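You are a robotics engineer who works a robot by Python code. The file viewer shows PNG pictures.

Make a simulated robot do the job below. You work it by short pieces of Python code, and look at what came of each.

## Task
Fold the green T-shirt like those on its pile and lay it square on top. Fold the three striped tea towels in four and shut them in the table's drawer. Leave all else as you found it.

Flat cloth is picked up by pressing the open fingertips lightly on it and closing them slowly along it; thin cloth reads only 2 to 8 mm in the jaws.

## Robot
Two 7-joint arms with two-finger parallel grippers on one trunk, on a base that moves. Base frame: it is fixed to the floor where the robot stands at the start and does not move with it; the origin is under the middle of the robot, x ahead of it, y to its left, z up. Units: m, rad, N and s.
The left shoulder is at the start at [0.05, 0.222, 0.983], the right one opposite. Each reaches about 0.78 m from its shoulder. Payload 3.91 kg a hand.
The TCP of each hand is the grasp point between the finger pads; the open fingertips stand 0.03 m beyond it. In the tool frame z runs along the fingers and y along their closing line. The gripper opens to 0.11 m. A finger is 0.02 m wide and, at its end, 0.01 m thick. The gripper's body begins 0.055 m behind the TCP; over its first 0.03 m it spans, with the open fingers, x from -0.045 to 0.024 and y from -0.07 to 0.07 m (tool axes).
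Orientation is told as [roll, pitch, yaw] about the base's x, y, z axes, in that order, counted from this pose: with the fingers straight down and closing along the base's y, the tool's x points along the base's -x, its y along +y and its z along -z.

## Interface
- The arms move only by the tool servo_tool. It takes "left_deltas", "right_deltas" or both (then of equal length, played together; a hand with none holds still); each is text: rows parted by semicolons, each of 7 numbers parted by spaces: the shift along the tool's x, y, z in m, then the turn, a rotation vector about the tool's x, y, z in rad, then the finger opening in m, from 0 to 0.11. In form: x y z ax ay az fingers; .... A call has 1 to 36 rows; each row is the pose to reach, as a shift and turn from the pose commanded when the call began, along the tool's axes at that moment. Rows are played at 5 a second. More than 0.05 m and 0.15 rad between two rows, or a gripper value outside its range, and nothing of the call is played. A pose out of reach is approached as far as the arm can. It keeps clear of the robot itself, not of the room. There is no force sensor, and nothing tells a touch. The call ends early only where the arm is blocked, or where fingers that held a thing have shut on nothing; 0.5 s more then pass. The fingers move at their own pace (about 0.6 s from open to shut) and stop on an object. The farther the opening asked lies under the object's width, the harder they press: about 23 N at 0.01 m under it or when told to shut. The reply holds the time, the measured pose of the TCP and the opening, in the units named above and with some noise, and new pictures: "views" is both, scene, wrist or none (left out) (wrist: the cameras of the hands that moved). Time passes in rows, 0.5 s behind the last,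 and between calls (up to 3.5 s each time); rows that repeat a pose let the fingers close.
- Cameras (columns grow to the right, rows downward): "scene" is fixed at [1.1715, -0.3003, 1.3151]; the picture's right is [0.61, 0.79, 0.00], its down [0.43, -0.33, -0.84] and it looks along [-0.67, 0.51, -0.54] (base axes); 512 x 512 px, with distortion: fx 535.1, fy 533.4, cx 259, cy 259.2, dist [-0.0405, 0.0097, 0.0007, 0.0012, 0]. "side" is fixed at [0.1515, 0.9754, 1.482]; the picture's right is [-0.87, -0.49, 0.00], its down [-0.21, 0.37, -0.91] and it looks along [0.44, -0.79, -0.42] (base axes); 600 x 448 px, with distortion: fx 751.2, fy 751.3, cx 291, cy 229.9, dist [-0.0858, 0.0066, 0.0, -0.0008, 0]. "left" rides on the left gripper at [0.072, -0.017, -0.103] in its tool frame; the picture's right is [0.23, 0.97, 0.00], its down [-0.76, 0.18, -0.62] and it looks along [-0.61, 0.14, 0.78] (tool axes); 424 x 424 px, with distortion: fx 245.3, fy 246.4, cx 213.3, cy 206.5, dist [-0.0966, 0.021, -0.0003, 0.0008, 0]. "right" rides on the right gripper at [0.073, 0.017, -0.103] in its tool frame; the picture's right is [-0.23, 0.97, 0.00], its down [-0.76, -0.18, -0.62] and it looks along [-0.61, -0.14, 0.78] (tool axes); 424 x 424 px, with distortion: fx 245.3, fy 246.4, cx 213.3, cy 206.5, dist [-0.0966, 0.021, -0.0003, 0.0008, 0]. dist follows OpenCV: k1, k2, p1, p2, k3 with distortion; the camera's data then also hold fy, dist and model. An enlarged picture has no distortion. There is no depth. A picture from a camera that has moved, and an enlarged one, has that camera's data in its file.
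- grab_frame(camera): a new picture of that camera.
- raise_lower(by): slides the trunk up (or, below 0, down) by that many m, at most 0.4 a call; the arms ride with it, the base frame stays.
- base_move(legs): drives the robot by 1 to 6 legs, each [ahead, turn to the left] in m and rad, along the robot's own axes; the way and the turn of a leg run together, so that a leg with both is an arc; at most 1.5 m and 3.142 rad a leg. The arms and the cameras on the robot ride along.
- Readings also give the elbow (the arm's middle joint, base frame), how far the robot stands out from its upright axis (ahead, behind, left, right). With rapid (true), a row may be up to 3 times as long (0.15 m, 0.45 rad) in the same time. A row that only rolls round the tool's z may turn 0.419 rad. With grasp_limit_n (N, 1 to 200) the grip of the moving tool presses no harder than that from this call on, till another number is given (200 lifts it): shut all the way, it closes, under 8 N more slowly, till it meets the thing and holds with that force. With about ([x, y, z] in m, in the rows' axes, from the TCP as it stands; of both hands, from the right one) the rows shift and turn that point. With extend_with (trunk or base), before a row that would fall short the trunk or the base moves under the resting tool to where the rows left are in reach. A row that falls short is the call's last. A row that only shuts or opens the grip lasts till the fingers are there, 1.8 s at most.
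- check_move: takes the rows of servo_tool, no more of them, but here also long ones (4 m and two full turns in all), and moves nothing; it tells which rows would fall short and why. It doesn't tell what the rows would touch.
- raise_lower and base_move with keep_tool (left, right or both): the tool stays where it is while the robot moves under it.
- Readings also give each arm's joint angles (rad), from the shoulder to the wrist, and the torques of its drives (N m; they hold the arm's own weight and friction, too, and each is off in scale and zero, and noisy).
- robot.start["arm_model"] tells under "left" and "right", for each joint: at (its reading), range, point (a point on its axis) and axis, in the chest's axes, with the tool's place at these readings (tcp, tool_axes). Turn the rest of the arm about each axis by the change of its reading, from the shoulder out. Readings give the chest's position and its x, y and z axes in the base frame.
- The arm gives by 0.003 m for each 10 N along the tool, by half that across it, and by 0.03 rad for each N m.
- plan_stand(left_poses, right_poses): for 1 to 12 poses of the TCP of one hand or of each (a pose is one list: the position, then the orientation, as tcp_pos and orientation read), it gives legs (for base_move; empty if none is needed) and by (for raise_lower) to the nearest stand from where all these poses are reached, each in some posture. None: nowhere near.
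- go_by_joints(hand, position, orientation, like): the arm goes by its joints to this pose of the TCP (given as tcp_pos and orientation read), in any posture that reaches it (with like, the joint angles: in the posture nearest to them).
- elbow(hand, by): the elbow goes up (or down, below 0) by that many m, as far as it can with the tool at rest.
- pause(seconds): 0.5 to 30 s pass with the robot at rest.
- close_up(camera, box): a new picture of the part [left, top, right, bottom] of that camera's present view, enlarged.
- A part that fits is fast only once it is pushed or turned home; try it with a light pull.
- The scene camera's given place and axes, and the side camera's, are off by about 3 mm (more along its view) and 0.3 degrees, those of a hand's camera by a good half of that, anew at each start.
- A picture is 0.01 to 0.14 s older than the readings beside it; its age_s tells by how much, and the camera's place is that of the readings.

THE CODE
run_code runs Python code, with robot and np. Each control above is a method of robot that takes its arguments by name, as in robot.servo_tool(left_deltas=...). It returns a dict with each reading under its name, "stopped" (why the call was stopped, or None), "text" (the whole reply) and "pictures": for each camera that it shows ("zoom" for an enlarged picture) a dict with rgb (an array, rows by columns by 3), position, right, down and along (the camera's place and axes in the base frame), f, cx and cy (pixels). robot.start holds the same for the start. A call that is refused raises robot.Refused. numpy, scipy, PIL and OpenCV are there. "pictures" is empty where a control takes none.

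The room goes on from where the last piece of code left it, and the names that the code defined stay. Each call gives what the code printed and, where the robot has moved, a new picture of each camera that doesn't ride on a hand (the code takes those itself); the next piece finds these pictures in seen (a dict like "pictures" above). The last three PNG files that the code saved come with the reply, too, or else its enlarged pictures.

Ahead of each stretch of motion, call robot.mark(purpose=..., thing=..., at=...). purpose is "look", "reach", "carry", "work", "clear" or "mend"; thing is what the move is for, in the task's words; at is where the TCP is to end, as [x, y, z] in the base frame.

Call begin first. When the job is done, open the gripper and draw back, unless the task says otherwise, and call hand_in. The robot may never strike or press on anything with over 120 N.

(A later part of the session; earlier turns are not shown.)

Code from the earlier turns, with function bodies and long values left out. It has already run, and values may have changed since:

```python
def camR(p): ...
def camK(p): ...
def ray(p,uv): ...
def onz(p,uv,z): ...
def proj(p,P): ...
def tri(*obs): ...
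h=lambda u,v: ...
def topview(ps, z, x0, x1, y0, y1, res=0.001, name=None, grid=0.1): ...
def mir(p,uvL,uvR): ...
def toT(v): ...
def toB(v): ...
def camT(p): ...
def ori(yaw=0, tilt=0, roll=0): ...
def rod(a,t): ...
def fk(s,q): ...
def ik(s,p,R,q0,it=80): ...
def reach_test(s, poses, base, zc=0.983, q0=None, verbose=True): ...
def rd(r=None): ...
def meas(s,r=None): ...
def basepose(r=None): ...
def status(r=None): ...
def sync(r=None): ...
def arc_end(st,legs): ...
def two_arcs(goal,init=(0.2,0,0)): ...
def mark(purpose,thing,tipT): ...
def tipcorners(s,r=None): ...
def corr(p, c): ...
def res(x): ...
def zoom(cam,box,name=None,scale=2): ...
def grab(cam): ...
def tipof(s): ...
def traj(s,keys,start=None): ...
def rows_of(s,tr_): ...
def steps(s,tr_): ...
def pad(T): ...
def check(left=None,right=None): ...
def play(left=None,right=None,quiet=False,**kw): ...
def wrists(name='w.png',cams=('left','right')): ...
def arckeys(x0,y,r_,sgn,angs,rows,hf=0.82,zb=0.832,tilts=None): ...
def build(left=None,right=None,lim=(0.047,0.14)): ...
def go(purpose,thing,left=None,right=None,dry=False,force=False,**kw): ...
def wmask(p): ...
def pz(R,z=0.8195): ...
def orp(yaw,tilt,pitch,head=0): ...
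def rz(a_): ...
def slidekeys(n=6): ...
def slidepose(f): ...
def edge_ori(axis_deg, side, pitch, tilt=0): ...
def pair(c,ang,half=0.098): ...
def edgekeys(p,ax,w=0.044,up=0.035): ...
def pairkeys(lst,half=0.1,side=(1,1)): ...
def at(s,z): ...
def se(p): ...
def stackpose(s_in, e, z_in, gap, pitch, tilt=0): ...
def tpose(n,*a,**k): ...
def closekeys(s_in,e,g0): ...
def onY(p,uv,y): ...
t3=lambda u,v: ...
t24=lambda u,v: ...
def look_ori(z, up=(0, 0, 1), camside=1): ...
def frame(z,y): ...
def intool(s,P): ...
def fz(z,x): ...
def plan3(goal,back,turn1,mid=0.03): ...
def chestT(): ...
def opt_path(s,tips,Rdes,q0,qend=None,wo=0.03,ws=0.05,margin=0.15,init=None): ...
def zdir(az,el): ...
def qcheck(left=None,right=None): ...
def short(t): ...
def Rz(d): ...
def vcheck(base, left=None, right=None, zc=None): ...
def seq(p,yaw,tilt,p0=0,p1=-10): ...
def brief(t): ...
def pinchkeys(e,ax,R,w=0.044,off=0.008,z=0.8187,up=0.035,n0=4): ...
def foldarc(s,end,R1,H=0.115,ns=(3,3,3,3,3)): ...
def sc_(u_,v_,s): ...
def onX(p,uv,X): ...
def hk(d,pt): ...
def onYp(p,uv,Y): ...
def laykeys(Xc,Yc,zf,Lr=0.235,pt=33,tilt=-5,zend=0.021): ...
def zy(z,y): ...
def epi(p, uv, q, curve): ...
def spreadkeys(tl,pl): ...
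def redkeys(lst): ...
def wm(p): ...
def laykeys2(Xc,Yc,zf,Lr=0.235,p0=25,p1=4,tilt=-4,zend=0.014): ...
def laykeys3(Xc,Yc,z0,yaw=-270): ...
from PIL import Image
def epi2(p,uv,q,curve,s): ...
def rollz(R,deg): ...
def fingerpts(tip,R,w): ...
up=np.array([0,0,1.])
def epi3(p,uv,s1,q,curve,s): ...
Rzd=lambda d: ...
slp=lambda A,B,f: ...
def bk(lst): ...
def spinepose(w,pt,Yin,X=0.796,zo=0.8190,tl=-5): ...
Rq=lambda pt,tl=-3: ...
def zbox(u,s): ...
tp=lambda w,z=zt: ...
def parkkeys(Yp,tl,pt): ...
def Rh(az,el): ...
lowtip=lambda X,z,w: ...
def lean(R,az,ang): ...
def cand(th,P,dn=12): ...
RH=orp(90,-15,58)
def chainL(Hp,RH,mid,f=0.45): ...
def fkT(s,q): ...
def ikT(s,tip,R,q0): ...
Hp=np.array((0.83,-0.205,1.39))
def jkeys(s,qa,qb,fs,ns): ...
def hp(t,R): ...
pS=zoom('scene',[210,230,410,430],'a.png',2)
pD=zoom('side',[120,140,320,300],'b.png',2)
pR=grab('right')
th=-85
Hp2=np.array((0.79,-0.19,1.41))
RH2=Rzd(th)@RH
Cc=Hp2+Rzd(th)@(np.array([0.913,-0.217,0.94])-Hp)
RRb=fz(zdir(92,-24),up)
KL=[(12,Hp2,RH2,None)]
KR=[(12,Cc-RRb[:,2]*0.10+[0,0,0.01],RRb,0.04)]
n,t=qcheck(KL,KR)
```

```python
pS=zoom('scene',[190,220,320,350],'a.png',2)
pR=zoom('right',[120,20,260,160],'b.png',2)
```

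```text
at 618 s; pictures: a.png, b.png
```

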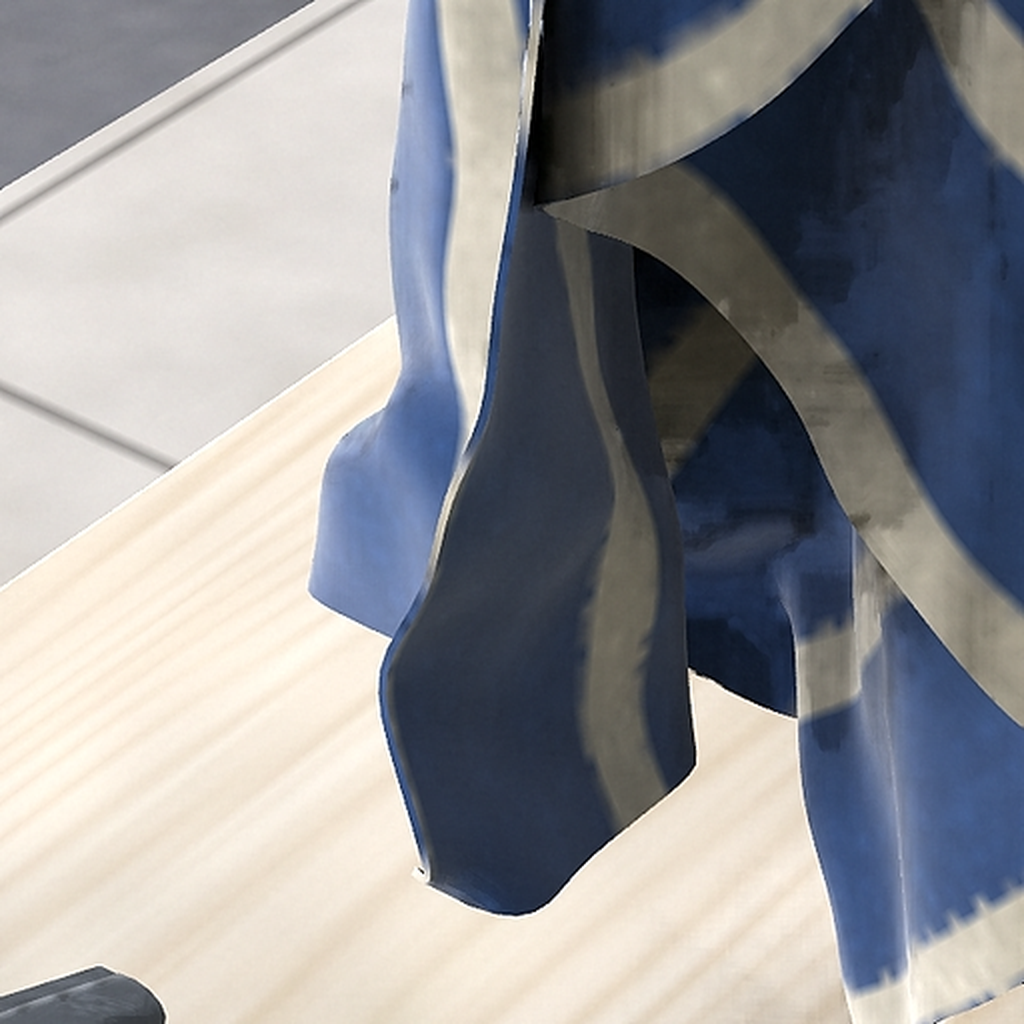

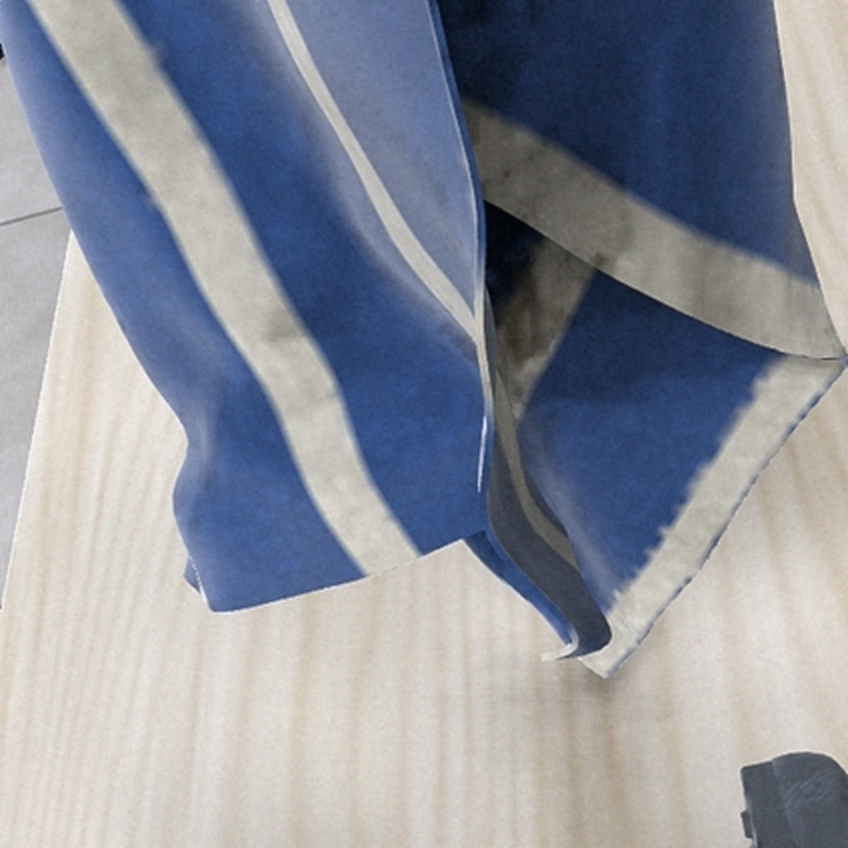

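```python
print('corner',tri((pS,h(418,872)),(pR,h(545,657))))
print('near corner',tri((pS,h(430,880)),(pR,h(572,648))))
for uv in [(530,912),(620,833),(695,765)]:
    print('short',epi(pS,uv,pR,[(575,655),(608,643),(605,615),(580,570),(550,520),(525,470)]))
for uv in [(405,790),(383,685),(430,570),(485,420),(515,200)]:
    print('long',epi(pS,uv,pR,[(572,640),(530,590),(487,525),(485,420),(478,330),(480,220),(455,100),(435,0)]))
pS2=zoom('scene',[190,220,320,350],'a.png',2)
pR2=zoom('right',[120,20,260,160],'b.png',2)
```

```text
corner (array([ 0.7779, -0.2726,  0.9555]), [0.0006, 0.0006])
near corner (array([ 0.7835, -0.2769,  0.9602]), [0.0008, 0.0008])
short (array([ 0.7805, -0.2523,  0.9355]), [0.0003, 0.0003])
short (array([ 0.7842, -0.237 ,  0.9407]), [0.0, 0.0])
short (array([ 0.7777, -0.2101,  0.932 ]), [0.0, 0.0])
long (array([ 0.7806, -0.2783,  0.9735]), [0.0001, 0.0001])
long (array([ 0.776 , -0.2765,  0.9871]), [0.0, 0.0])
long (array([ 0.779 , -0.2703,  1.0027]), [0.0, 0.0])
long (array([ 0.7841, -0.2653,  1.0245]), [0.0001, 0.0001])
long (array([ 0.7846, -0.2593,  1.0513]), [0.0017, 0.0017])
at 618 s; pictures: a.png, b.png
```

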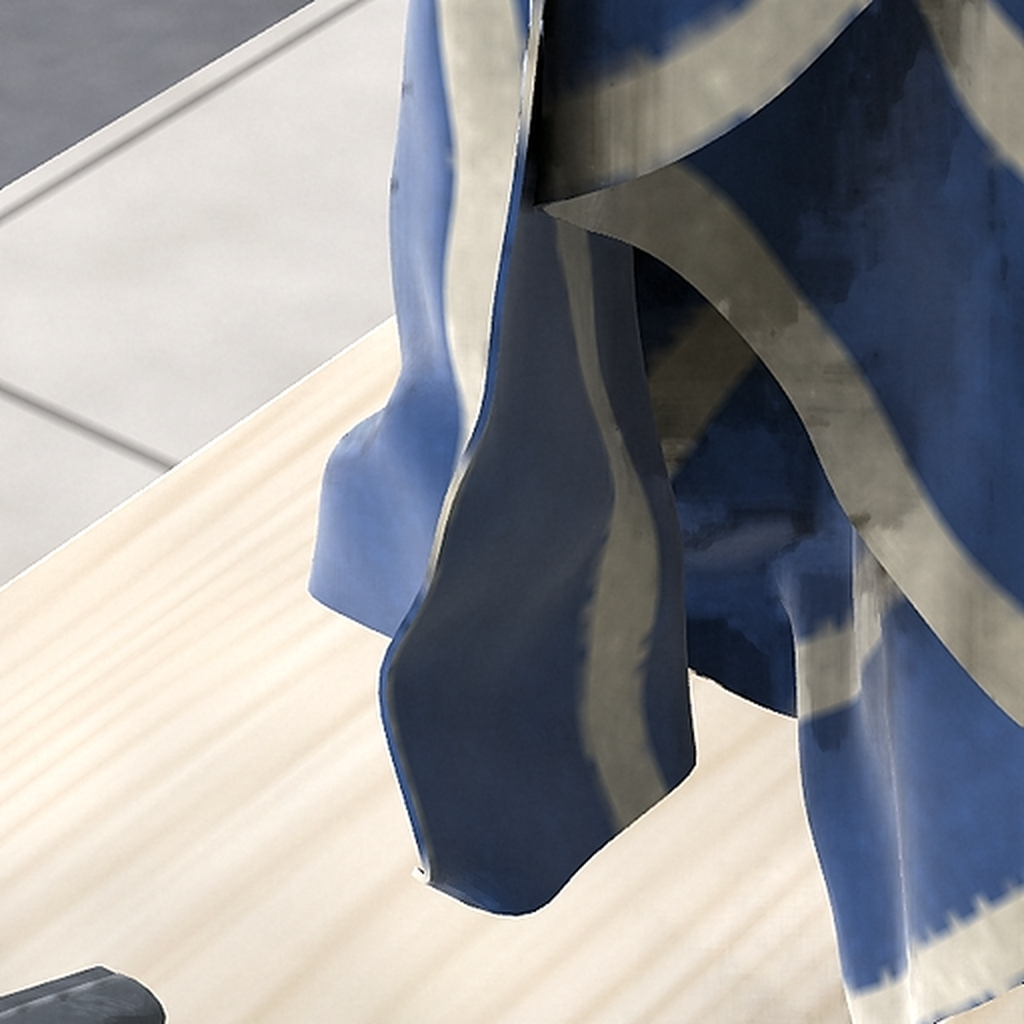

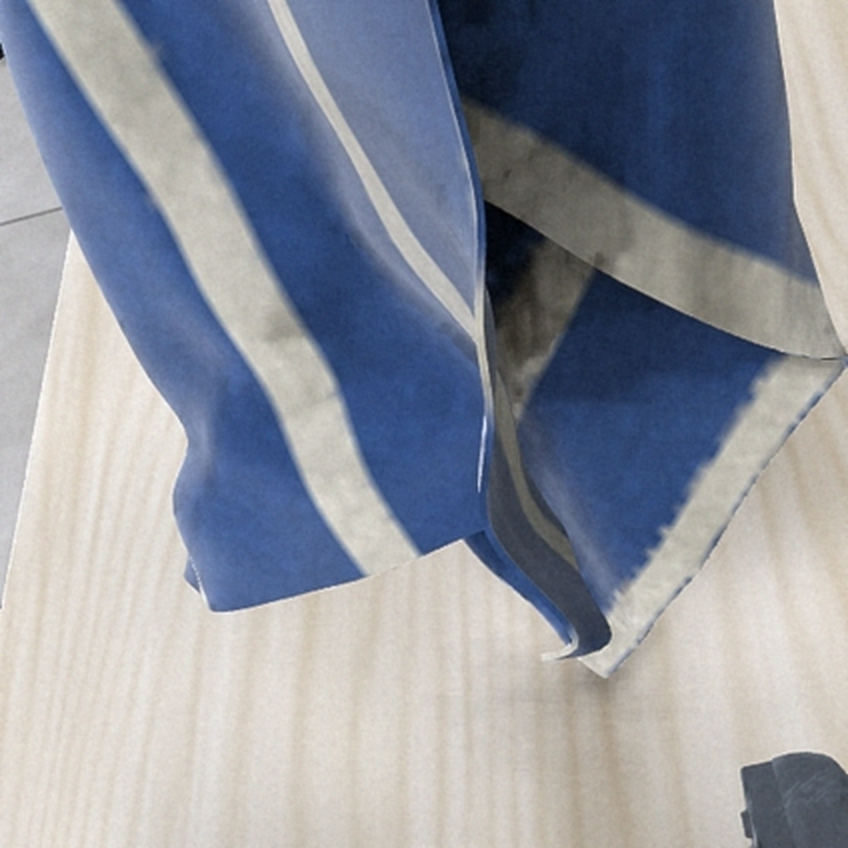

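```python
RRc=fz(zdir(90,-24),up);g=np.array([0.782,-0.2535,0.958])
r=go('reach','blue striped tea towel',None,[(4,g-RRc[:,2]*0.045,RRc,0.036),(4,g,None,0.03),(1,None,None,None),(2,None,None,0.0),(2,None,None,None)])
pS=zoom('scene',[170,220,320,370],'a.png',2)
pR=zoom('right',[120,60,300,240],'b.png',2)
```

```text
rows 13 {'right': array([0.026, 0.01 ])}
every row is in reach
left tip [ 0.7901 -0.1894  1.4109] yaw/tilt/roll [ -7.7  -7.9 -59.2] w 0.0021 q [ 2.24  0.26 -1.4   0.44 -0.44  1.89 -2.31] elb [0.62 0.03 1.33]
right tip [ 0.7818 -0.2537  0.9577] yaw/tilt/roll [-89.6 -65.7   0.3] w 0.0021 q [ 1.56  0.76 -1.88  1.7  -0.35  0.61 -1.52] elb [ 0.6  -0.66  1.14]
t 621.7 base [ 0.3338 -0.2423 -1.3844] chest z 1.1459 stopped: None
lag {'right': array([-0.0002, -0.0001, -0.0002])}
at 623 s; pictures: scene, side, a.png, b.png
```

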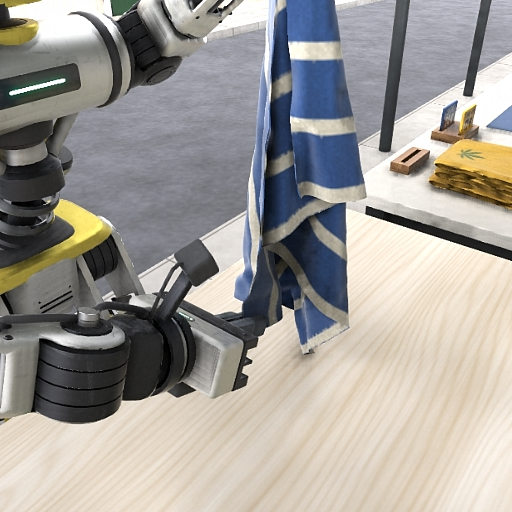

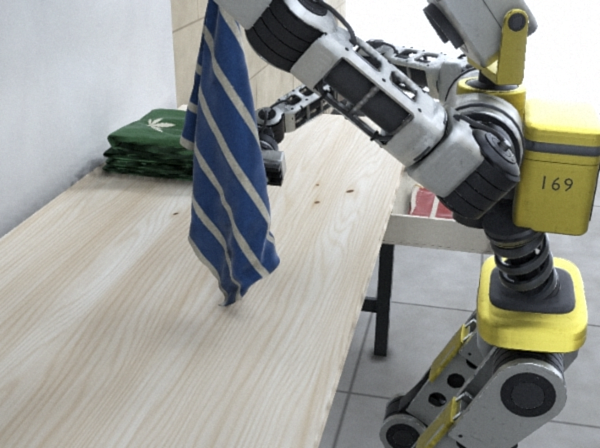

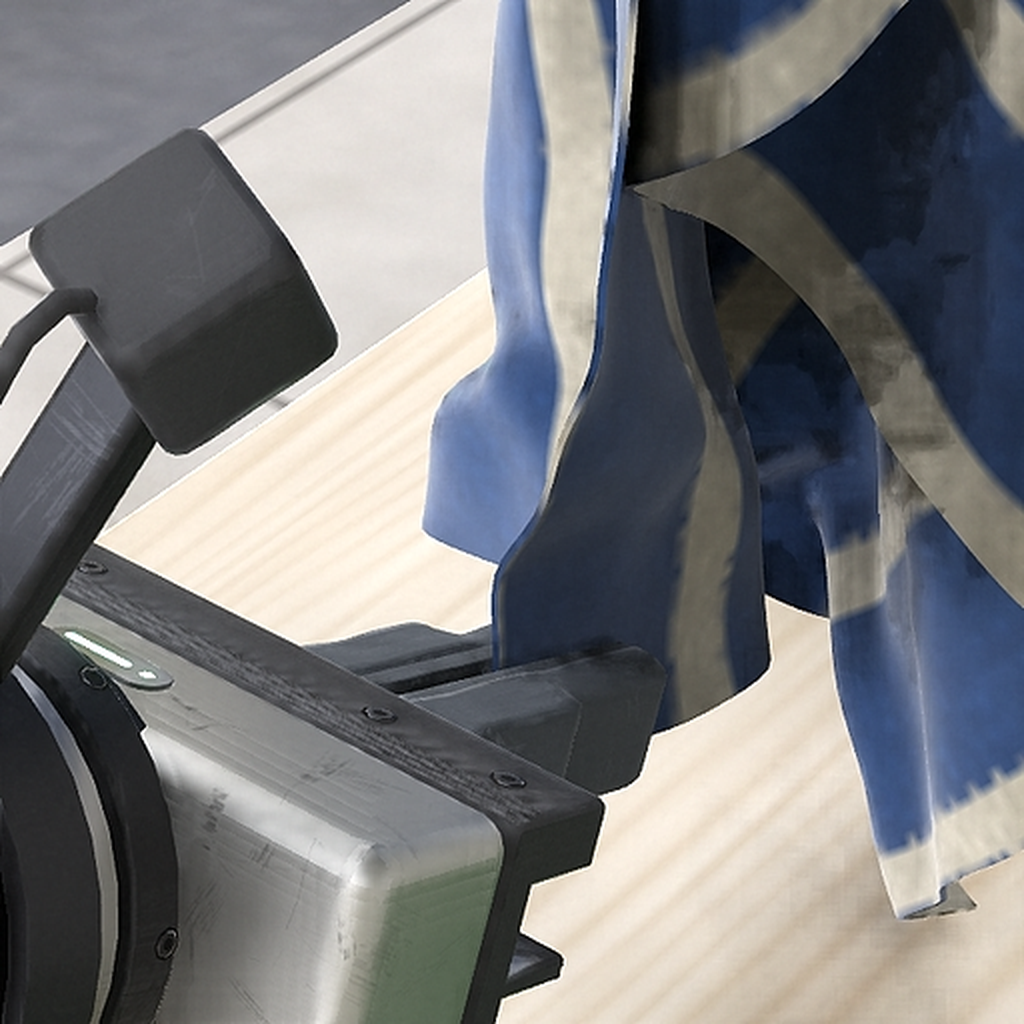

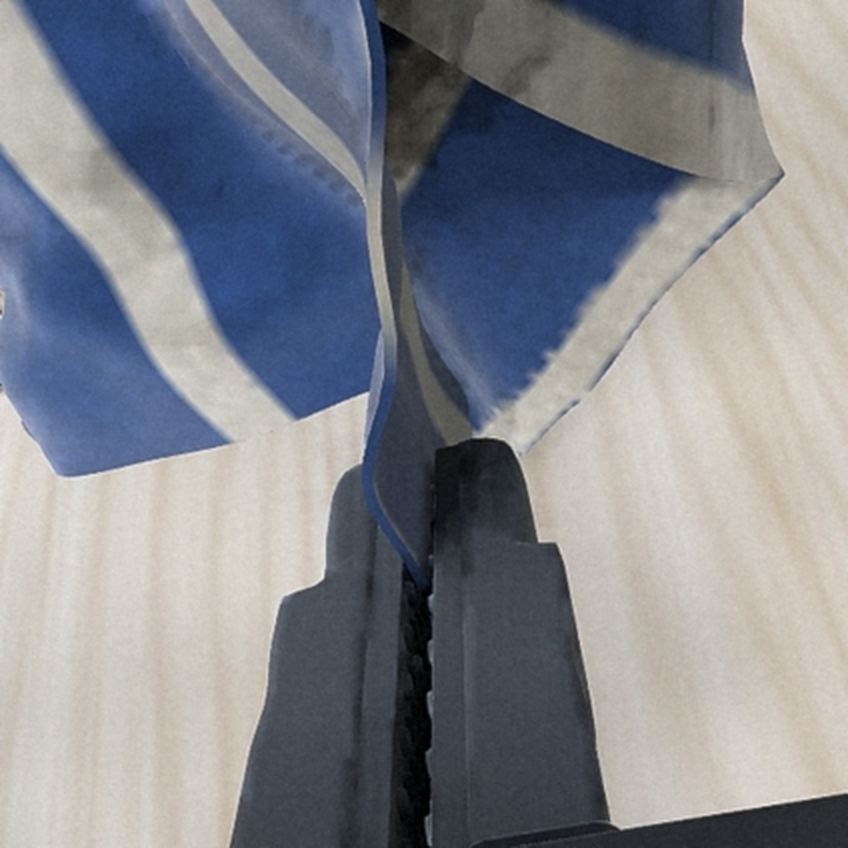

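```python
RLs=orp(90,4,30);RRs=orp(-90,4,30)
KL=[(7,(0.815,-0.06,1.33),slp(RH2,RLs,0.5),None),(9,(0.83,0.10,1.225),RLs,None)]
KR=[(7,(0.805,-0.31,1.09),slp(RRc,RRs,0.5),None),(9,(0.83,-0.365,1.225),RRs,None)]
T_,n=pad(build(KL,KR));print([round(float(np.linalg.norm((a[0]-0.02*a[1][:,2])-(b[0]-0.02*b[1][:,2]))),3) for a,b in zip(T_['left'],T_['right'])])
n,t=qcheck(KL,KR);print(n,short(t))
```

```text
[0.459, 0.446, 0.427, 0.407, 0.389, 0.374, 0.365, 0.361, 0.362, 0.367, 0.377, 0.393, 0.412, 0.431, 0.448, 0.459, 0.462]
17 every row is in reach
at 623 s; pictures: scene, side
```

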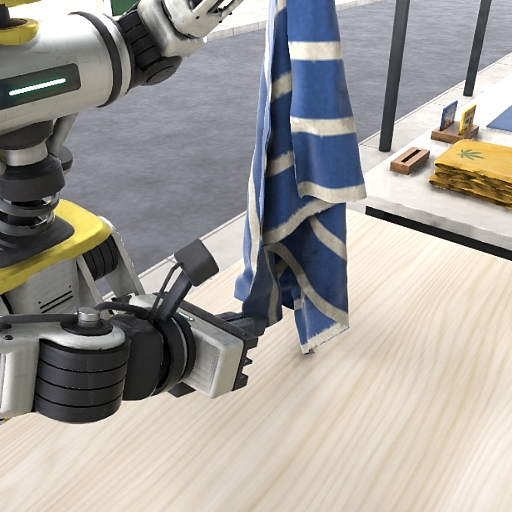

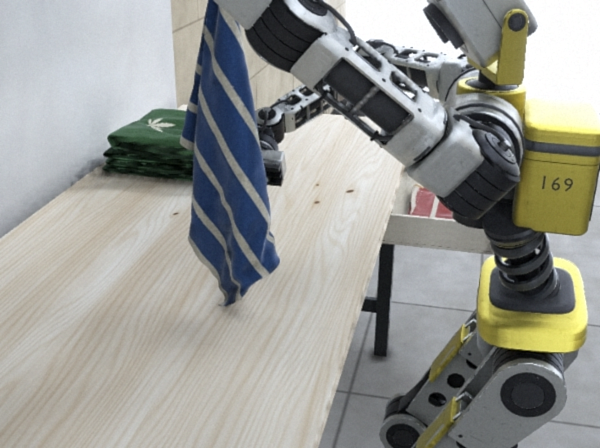

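```python
r=go('work','blue striped tea towel',KL,KR)
ws=wrists()
```

```text
rows 17 {'left': array([0.026, 0.13 ]), 'right': array([0.025, 0.096])}
every row is in reach
left tip [0.8304 0.0997 1.2242] yaw/tilt/roll [ 91.8   3.5 -30. ] w 0.0021 q [ 2.61  1.   -2.06  1.59 -1.37  1.56 -1.03] elb [0.49 0.22 1.29]
right tip [ 0.8288 -0.3648  1.2252] yaw/tilt/roll [-92.    3.7  30.3] w 0.0021 q [ 2.61  0.38 -2.09  1.54 -1.11  1.35 -0.62] elb [ 0.53 -0.56  1.38]
t 626.4 base [ 0.3338 -0.2423 -1.3844] chest z 1.146 stopped: None
lag {'left': array([ 0.0004, -0.0002, -0.0008]), 'right': array([-0.0013,  0.0003,  0.0001])}
at 627 s; pictures: scene, side, w.png
```

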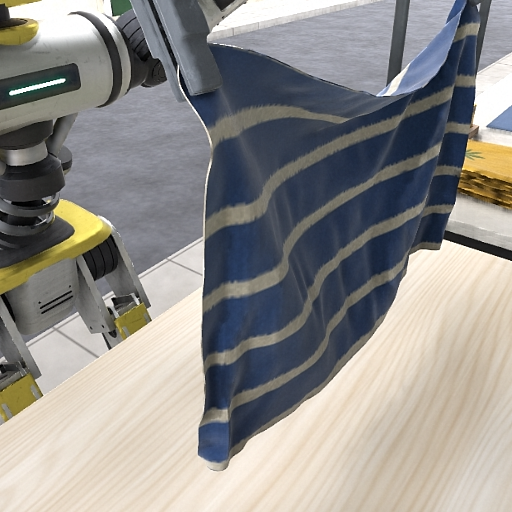

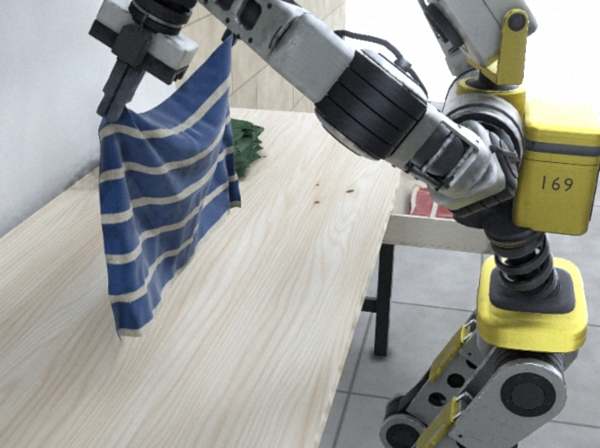

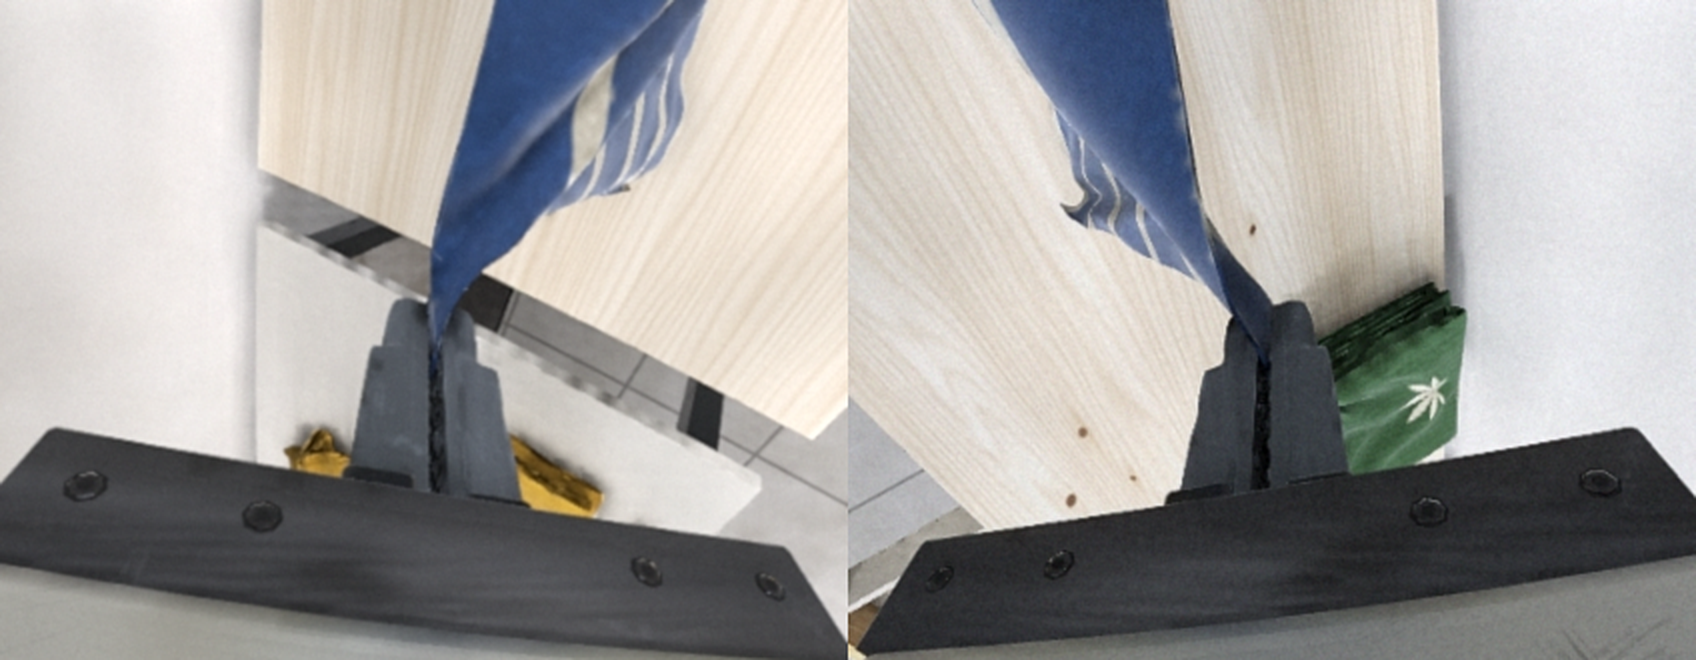

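```python
pS=grab('scene');pD=grab('side')
Image.fromarray(pS['rgb']).resize((1024,1024),Image.LANCZOS).save('a.png');Image.fromarray(pD['rgb']).resize((1200,896),Image.LANCZOS).save('b.png')
```

```text
at 630 s; pictures: a.png, b.png
```

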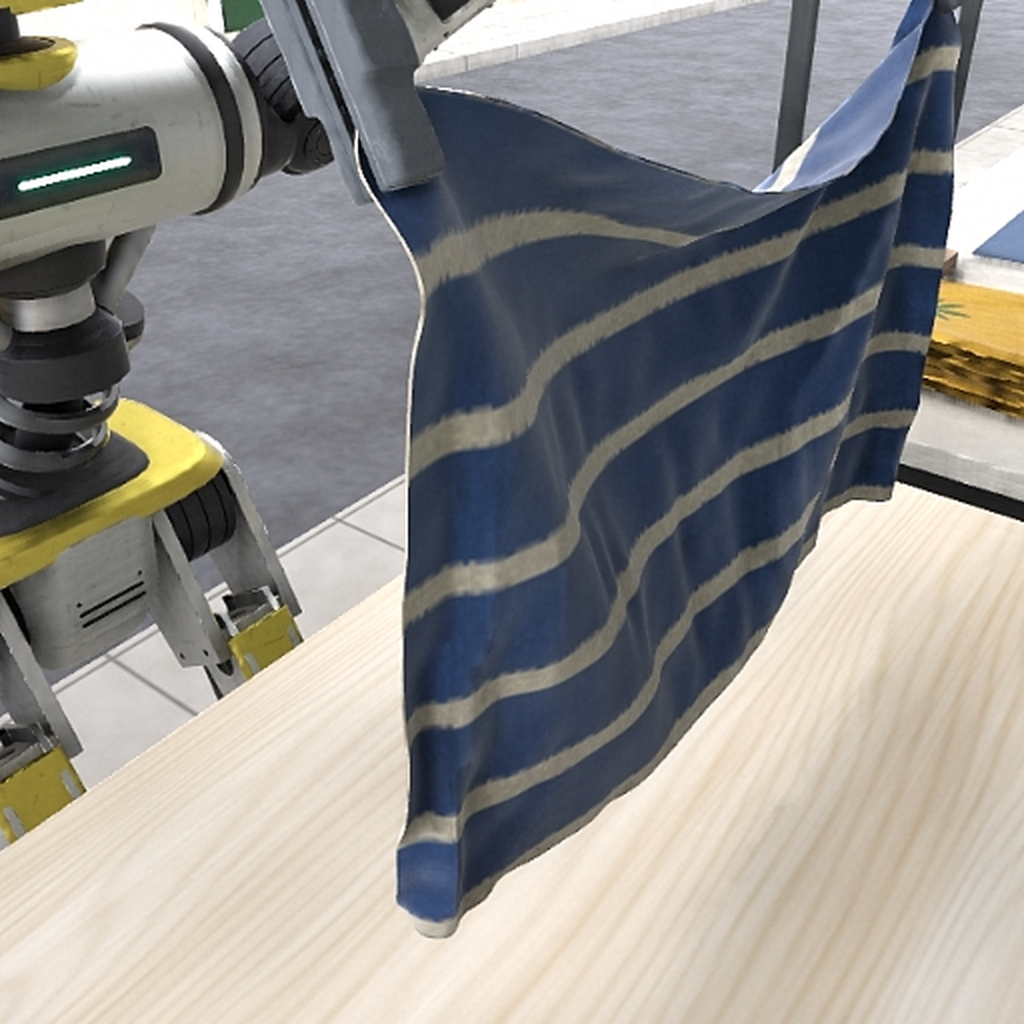

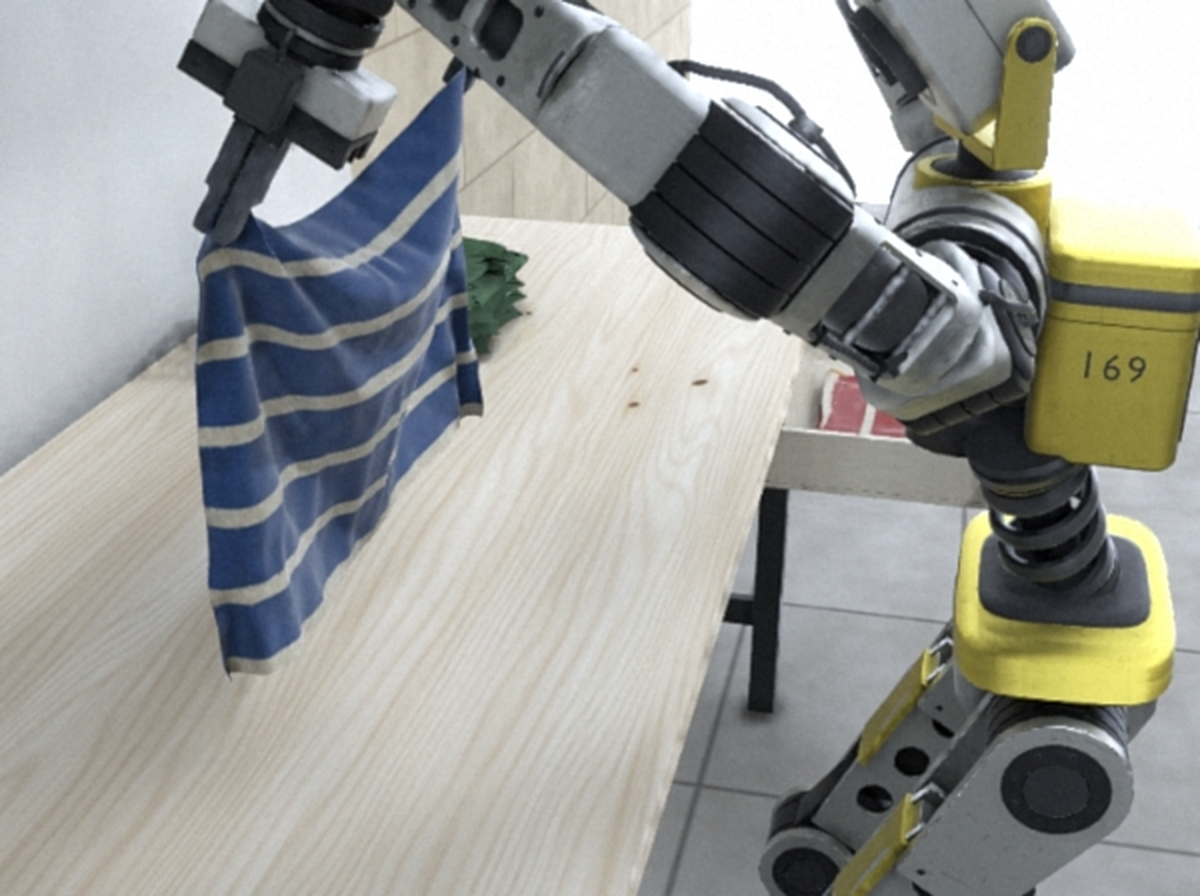

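```python
cur=[(248,215),(270,226),(300,218),(335,195),(370,165),(410,122),(445,88),(460,72)]
E=[]
for uv in [(470,95),(530,112),(600,142),(680,172),(750,190),(800,190),(850,165),(885,125),(910,75)]:
    p,e=epi(pS,uv,pD,cur);E.append(p);print(uv,p,e)
E=np.array([tipof('right')-0.022*RRs[:,2]]+E+[tipof('left')-0.02*RLs[:,2]])
print('len',np.linalg.norm(np.diff(E,axis=0),axis=1).sum(),np.linalg.norm(E[0]-E[-1]))
print('lower L',tri((pS,h(890,498)),(pD,h(230,678))),'lower R',tri((pS,h(400,905)),(pD,h(482,412))))
print(epi(pS,(700,715),pD,[(270,672),(322,600),(380,520),(398,480),(460,415)]))
```

```text
(470, 95) [ 0.8126 -0.3155  1.2419] [0.0001, 0.0001]
(530, 112) [ 0.8184 -0.2905  1.2328] [0.0001, 0.0001]
(600, 142) [ 0.8297 -0.2632  1.2191] [0.0003, 0.0003]
(680, 172) [ 0.8413 -0.2243  1.2021] [0.0, 0.0]
(750, 190) [ 0.8517 -0.1822  1.1875] [0.0001, 0.0001]
(800, 190) [ 0.8579 -0.1453  1.1803] [0.0001, 0.0001]
(850, 165) [ 0.8585 -0.0905  1.1801] [0.0, 0.0]
(885, 125) [ 0.8543 -0.0394  1.1891] [0.0001, 0.0001]
(910, 75) [0.8472 0.0071 1.2059] [0.0, 0.0]
len 0.495067915451497 0.46207453536746845
lower L (array([0.8572, 0.0986, 0.8993]), [0.001, 0.001]) lower R (array([ 0.8181, -0.3832,  0.9063]), [0.0021, 0.0021])
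(array([ 0.8517, -0.1705,  0.8829]), [0.0002, 0.0002])
at 630 s; pictures: none, as the robot has not moved
```

```python
YL,YR=0.112,-0.373
def bk2(lst,tl=3):
    return [(n,np.array([X,YL,z]),orp(90,tl,p),None) for n,X,z,p in lst],[(n,np.array([X,YR,z]),orp(-90,tl,p),None) for n,X,z,p in lst]
KL,KR=bk2([(6,0.70,1.188,16),(4,0.63,1.146,10),(2,0.652,1.124,10),(4,0.76,1.116,15),(3,0.835,1.069,20),(4,0.905,0.98,24)])
n,t=qcheck(KL,KR);print(n,short(t))
if 'every' in t:
    r=go('work','blue striped tea towel',KL,KR)
    ws=wrists()
    pS=grab('scene');pD=grab('side')
    topview([pS],0.822,0.55,1.05,-0.5,0.25,0.0007,'a.png');topview([pD],0.822,0.55,1.05,-0.5,0.25,0.0007,'b.png')
```

```text
23 left hand would fall short: row 10 (row 10: joint 1, 6 at its end; short by 0.012 m and 0.017 rad; another posture of the arm reaches the last pose)
at 630 s; pictures: scene, side
```

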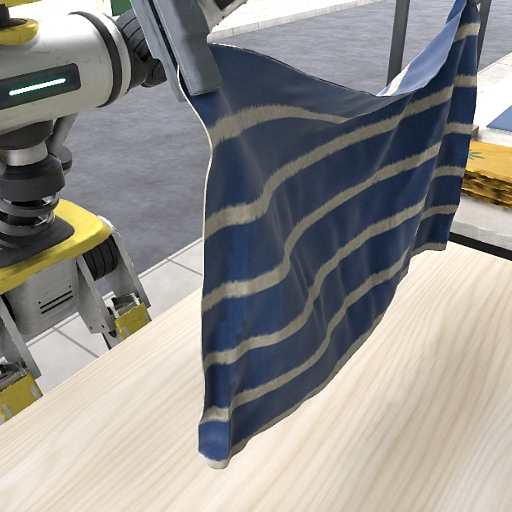

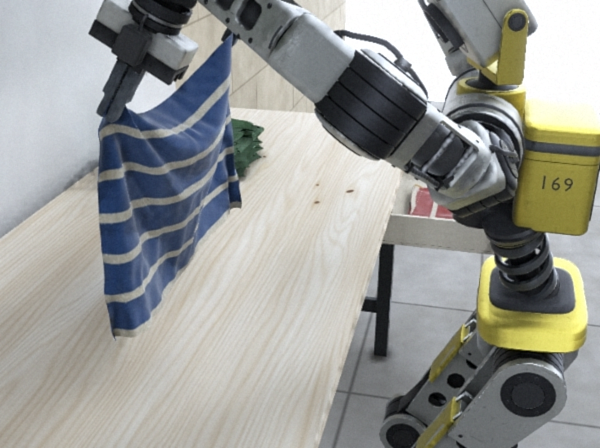

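```python
KL,KR=bk2([(6,0.705,1.188,21),(4,0.635,1.146,17),(2,0.657,1.124,16),(4,0.76,1.116,18),(3,0.835,1.069,21),(4,0.905,0.98,24)])
n,t=qcheck(KL,KR);print(n,short(t))
if 'every' in t:
    r=go('work','blue striped tea towel',KL,KR)
    ws=wrists()
    pS=grab('scene');pD=grab('side')
    topview([pS],0.822,0.55,1.05,-0.5,0.25,0.0007,'a.png');topview([pD],0.822,0.55,1.05,-0.5,0.25,0.0007,'b.png')
```

```text
23 every row is in reach
rows 23 {'left': array([0.037, 0.031]), 'right': array([0.037, 0.031])}
every row is in reach
left tip [0.9056 0.1108 0.9785] yaw/tilt/roll [ 91.1   2.5 -24. ] w 0.0021 q [ 2.03  1.02 -2.1   1.56 -1.6   1.11 -0.99] elb [0.56 0.22 1.21]
right tip [ 0.9051 -0.3728  0.9801] yaw/tilt/roll [-91.1   2.7  24.2] w 0.0021 q [ 2.04  0.39 -2.13  1.53 -1.52  1.07 -0.48] elb [ 0.63 -0.57  1.26]
t 634.9 base [ 0.3338 -0.2423 -1.3844] chest z 1.1452 stopped: None
lag {'left': array([ 0.0006, -0.0011, -0.0015]), 'right': array([0.0001, 0.0001, 0.    ])}
at 635 s; pictures: scene, side, w.png, a.png, b.png
```

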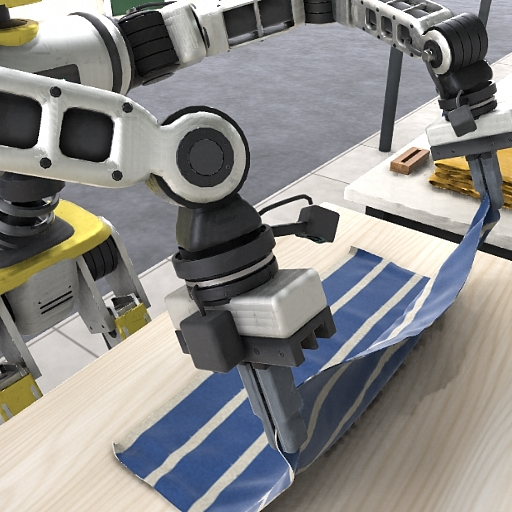

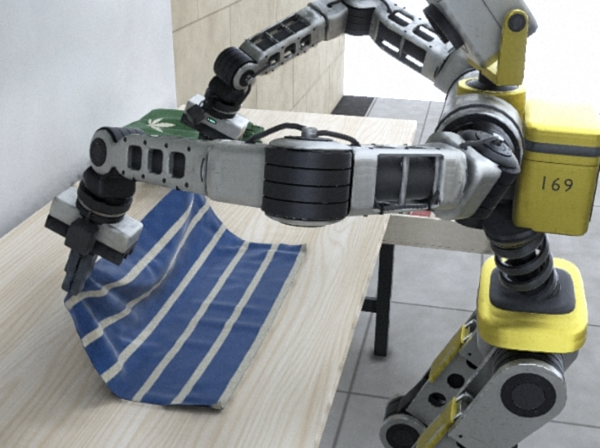

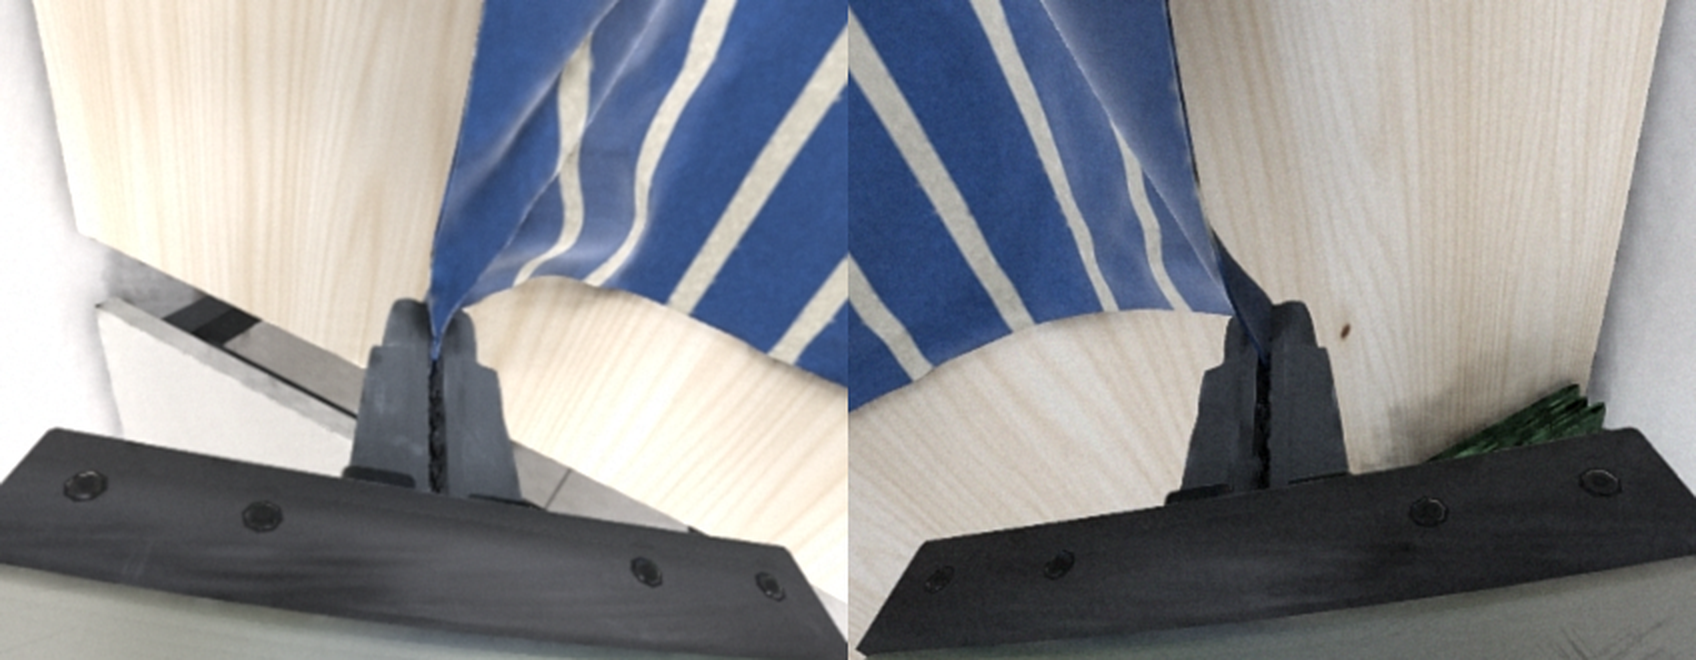

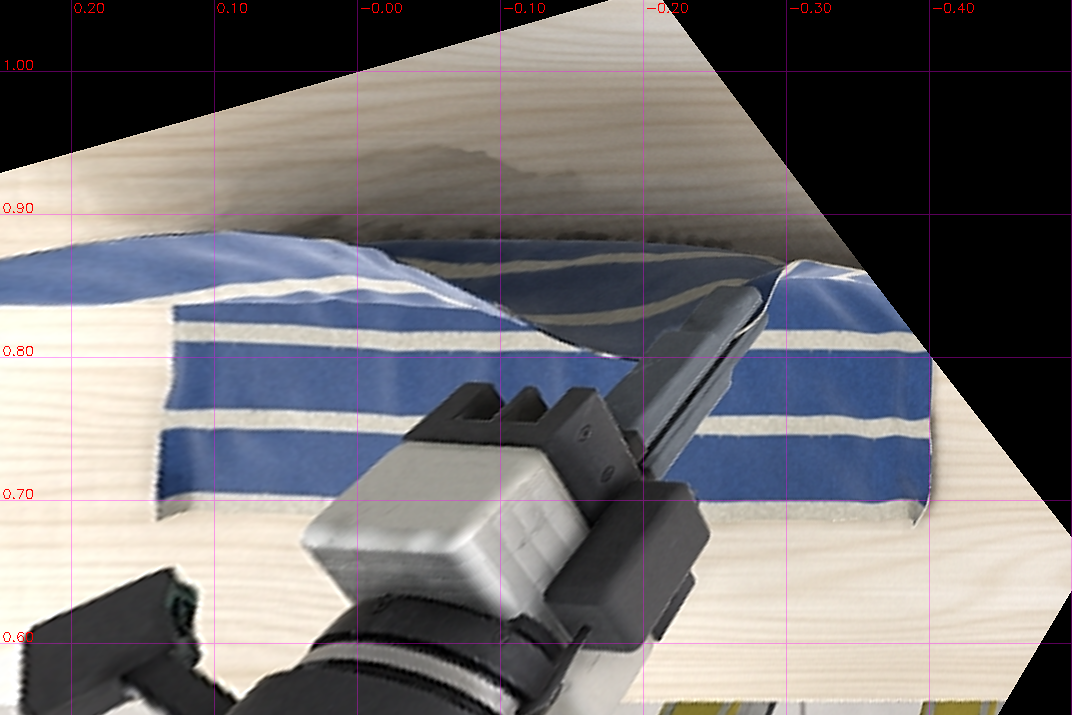

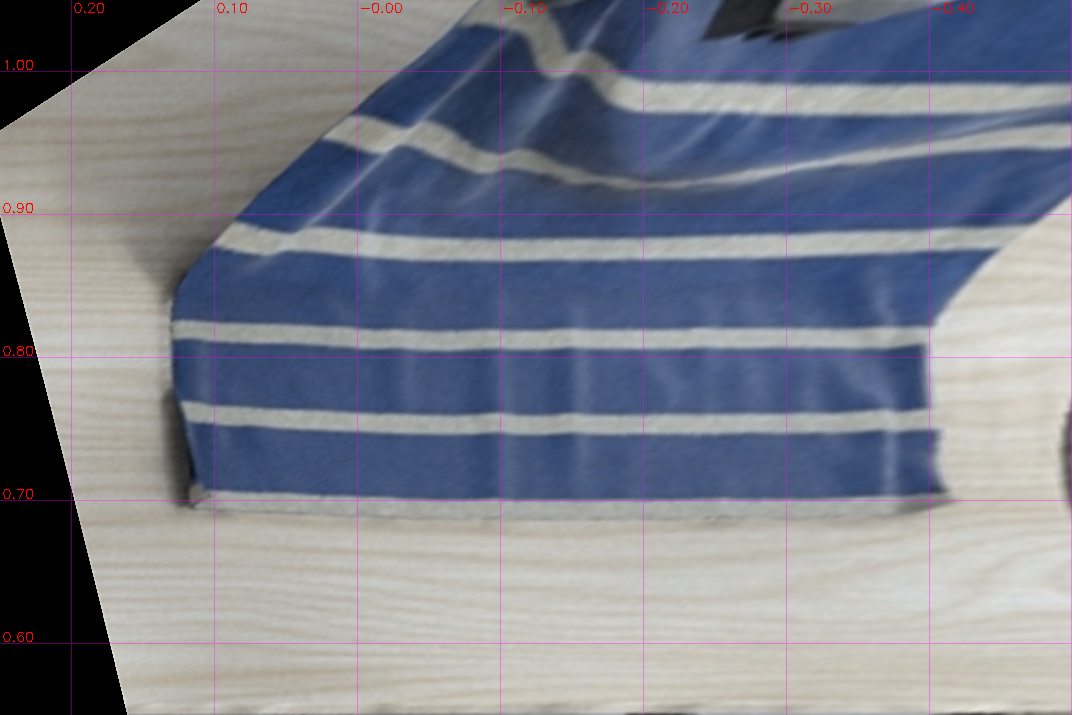

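```python
YL,YR=0.110,-0.378
KL,KR=bk2([(4,0.835,0.970,30),(3,0.762,0.924,36),(3,0.716,0.868,41),(3,0.704,0.836,44)],tl=1)
KL[0]=(4,np.array([0.835,0.111,0.970]),KL[0][2],None);KR[0]=(4,np.array([0.835,-0.376,0.970]),KR[0][2],None)
n,t=qcheck(KL,KR);print(n,short(t))
if 'every' in t:
    r=go('work','blue striped tea towel',KL,KR)
    ws=wrists()
    pS=grab('scene');pD=grab('side')
    topview([pS],0.824,0.55,1.05,-0.5,0.25,0.0007,'a.png');topview([pD],0.824,0.55,1.05,-0.5,0.25,0.0007,'b.png')
```

```text
13 every row is in reach
rows 13 {'left': array([0.033, 0.036]), 'right': array([0.033, 0.036])}
every row is in reach
left tip [0.7033 0.1086 0.8356] yaw/tilt/roll [ 90.6   0.5 -43.7] w 0.0021 q [-0.64  0.68  0.37  2.38 -2.62  1.04 -1.22] elb [0.27 0.17 0.95]
right tip [ 0.7038 -0.3786  0.8362] yaw/tilt/roll [-90.7   0.8  44.3] w 0.0021 q [ 1.64  0.48 -2.37  2.41 -2.82  1.49  0.69] elb [ 0.65 -0.6   1.15]
t 640.4 base [ 0.3338 -0.2423 -1.3844] chest z 1.1459 stopped: None
lag {'left': array([-0.0006, -0.0013, -0.0003]), 'right': array([-0.0003, -0.0005,  0.0001])}
at 640 s; pictures: scene, side, w.png, a.png, b.png
```

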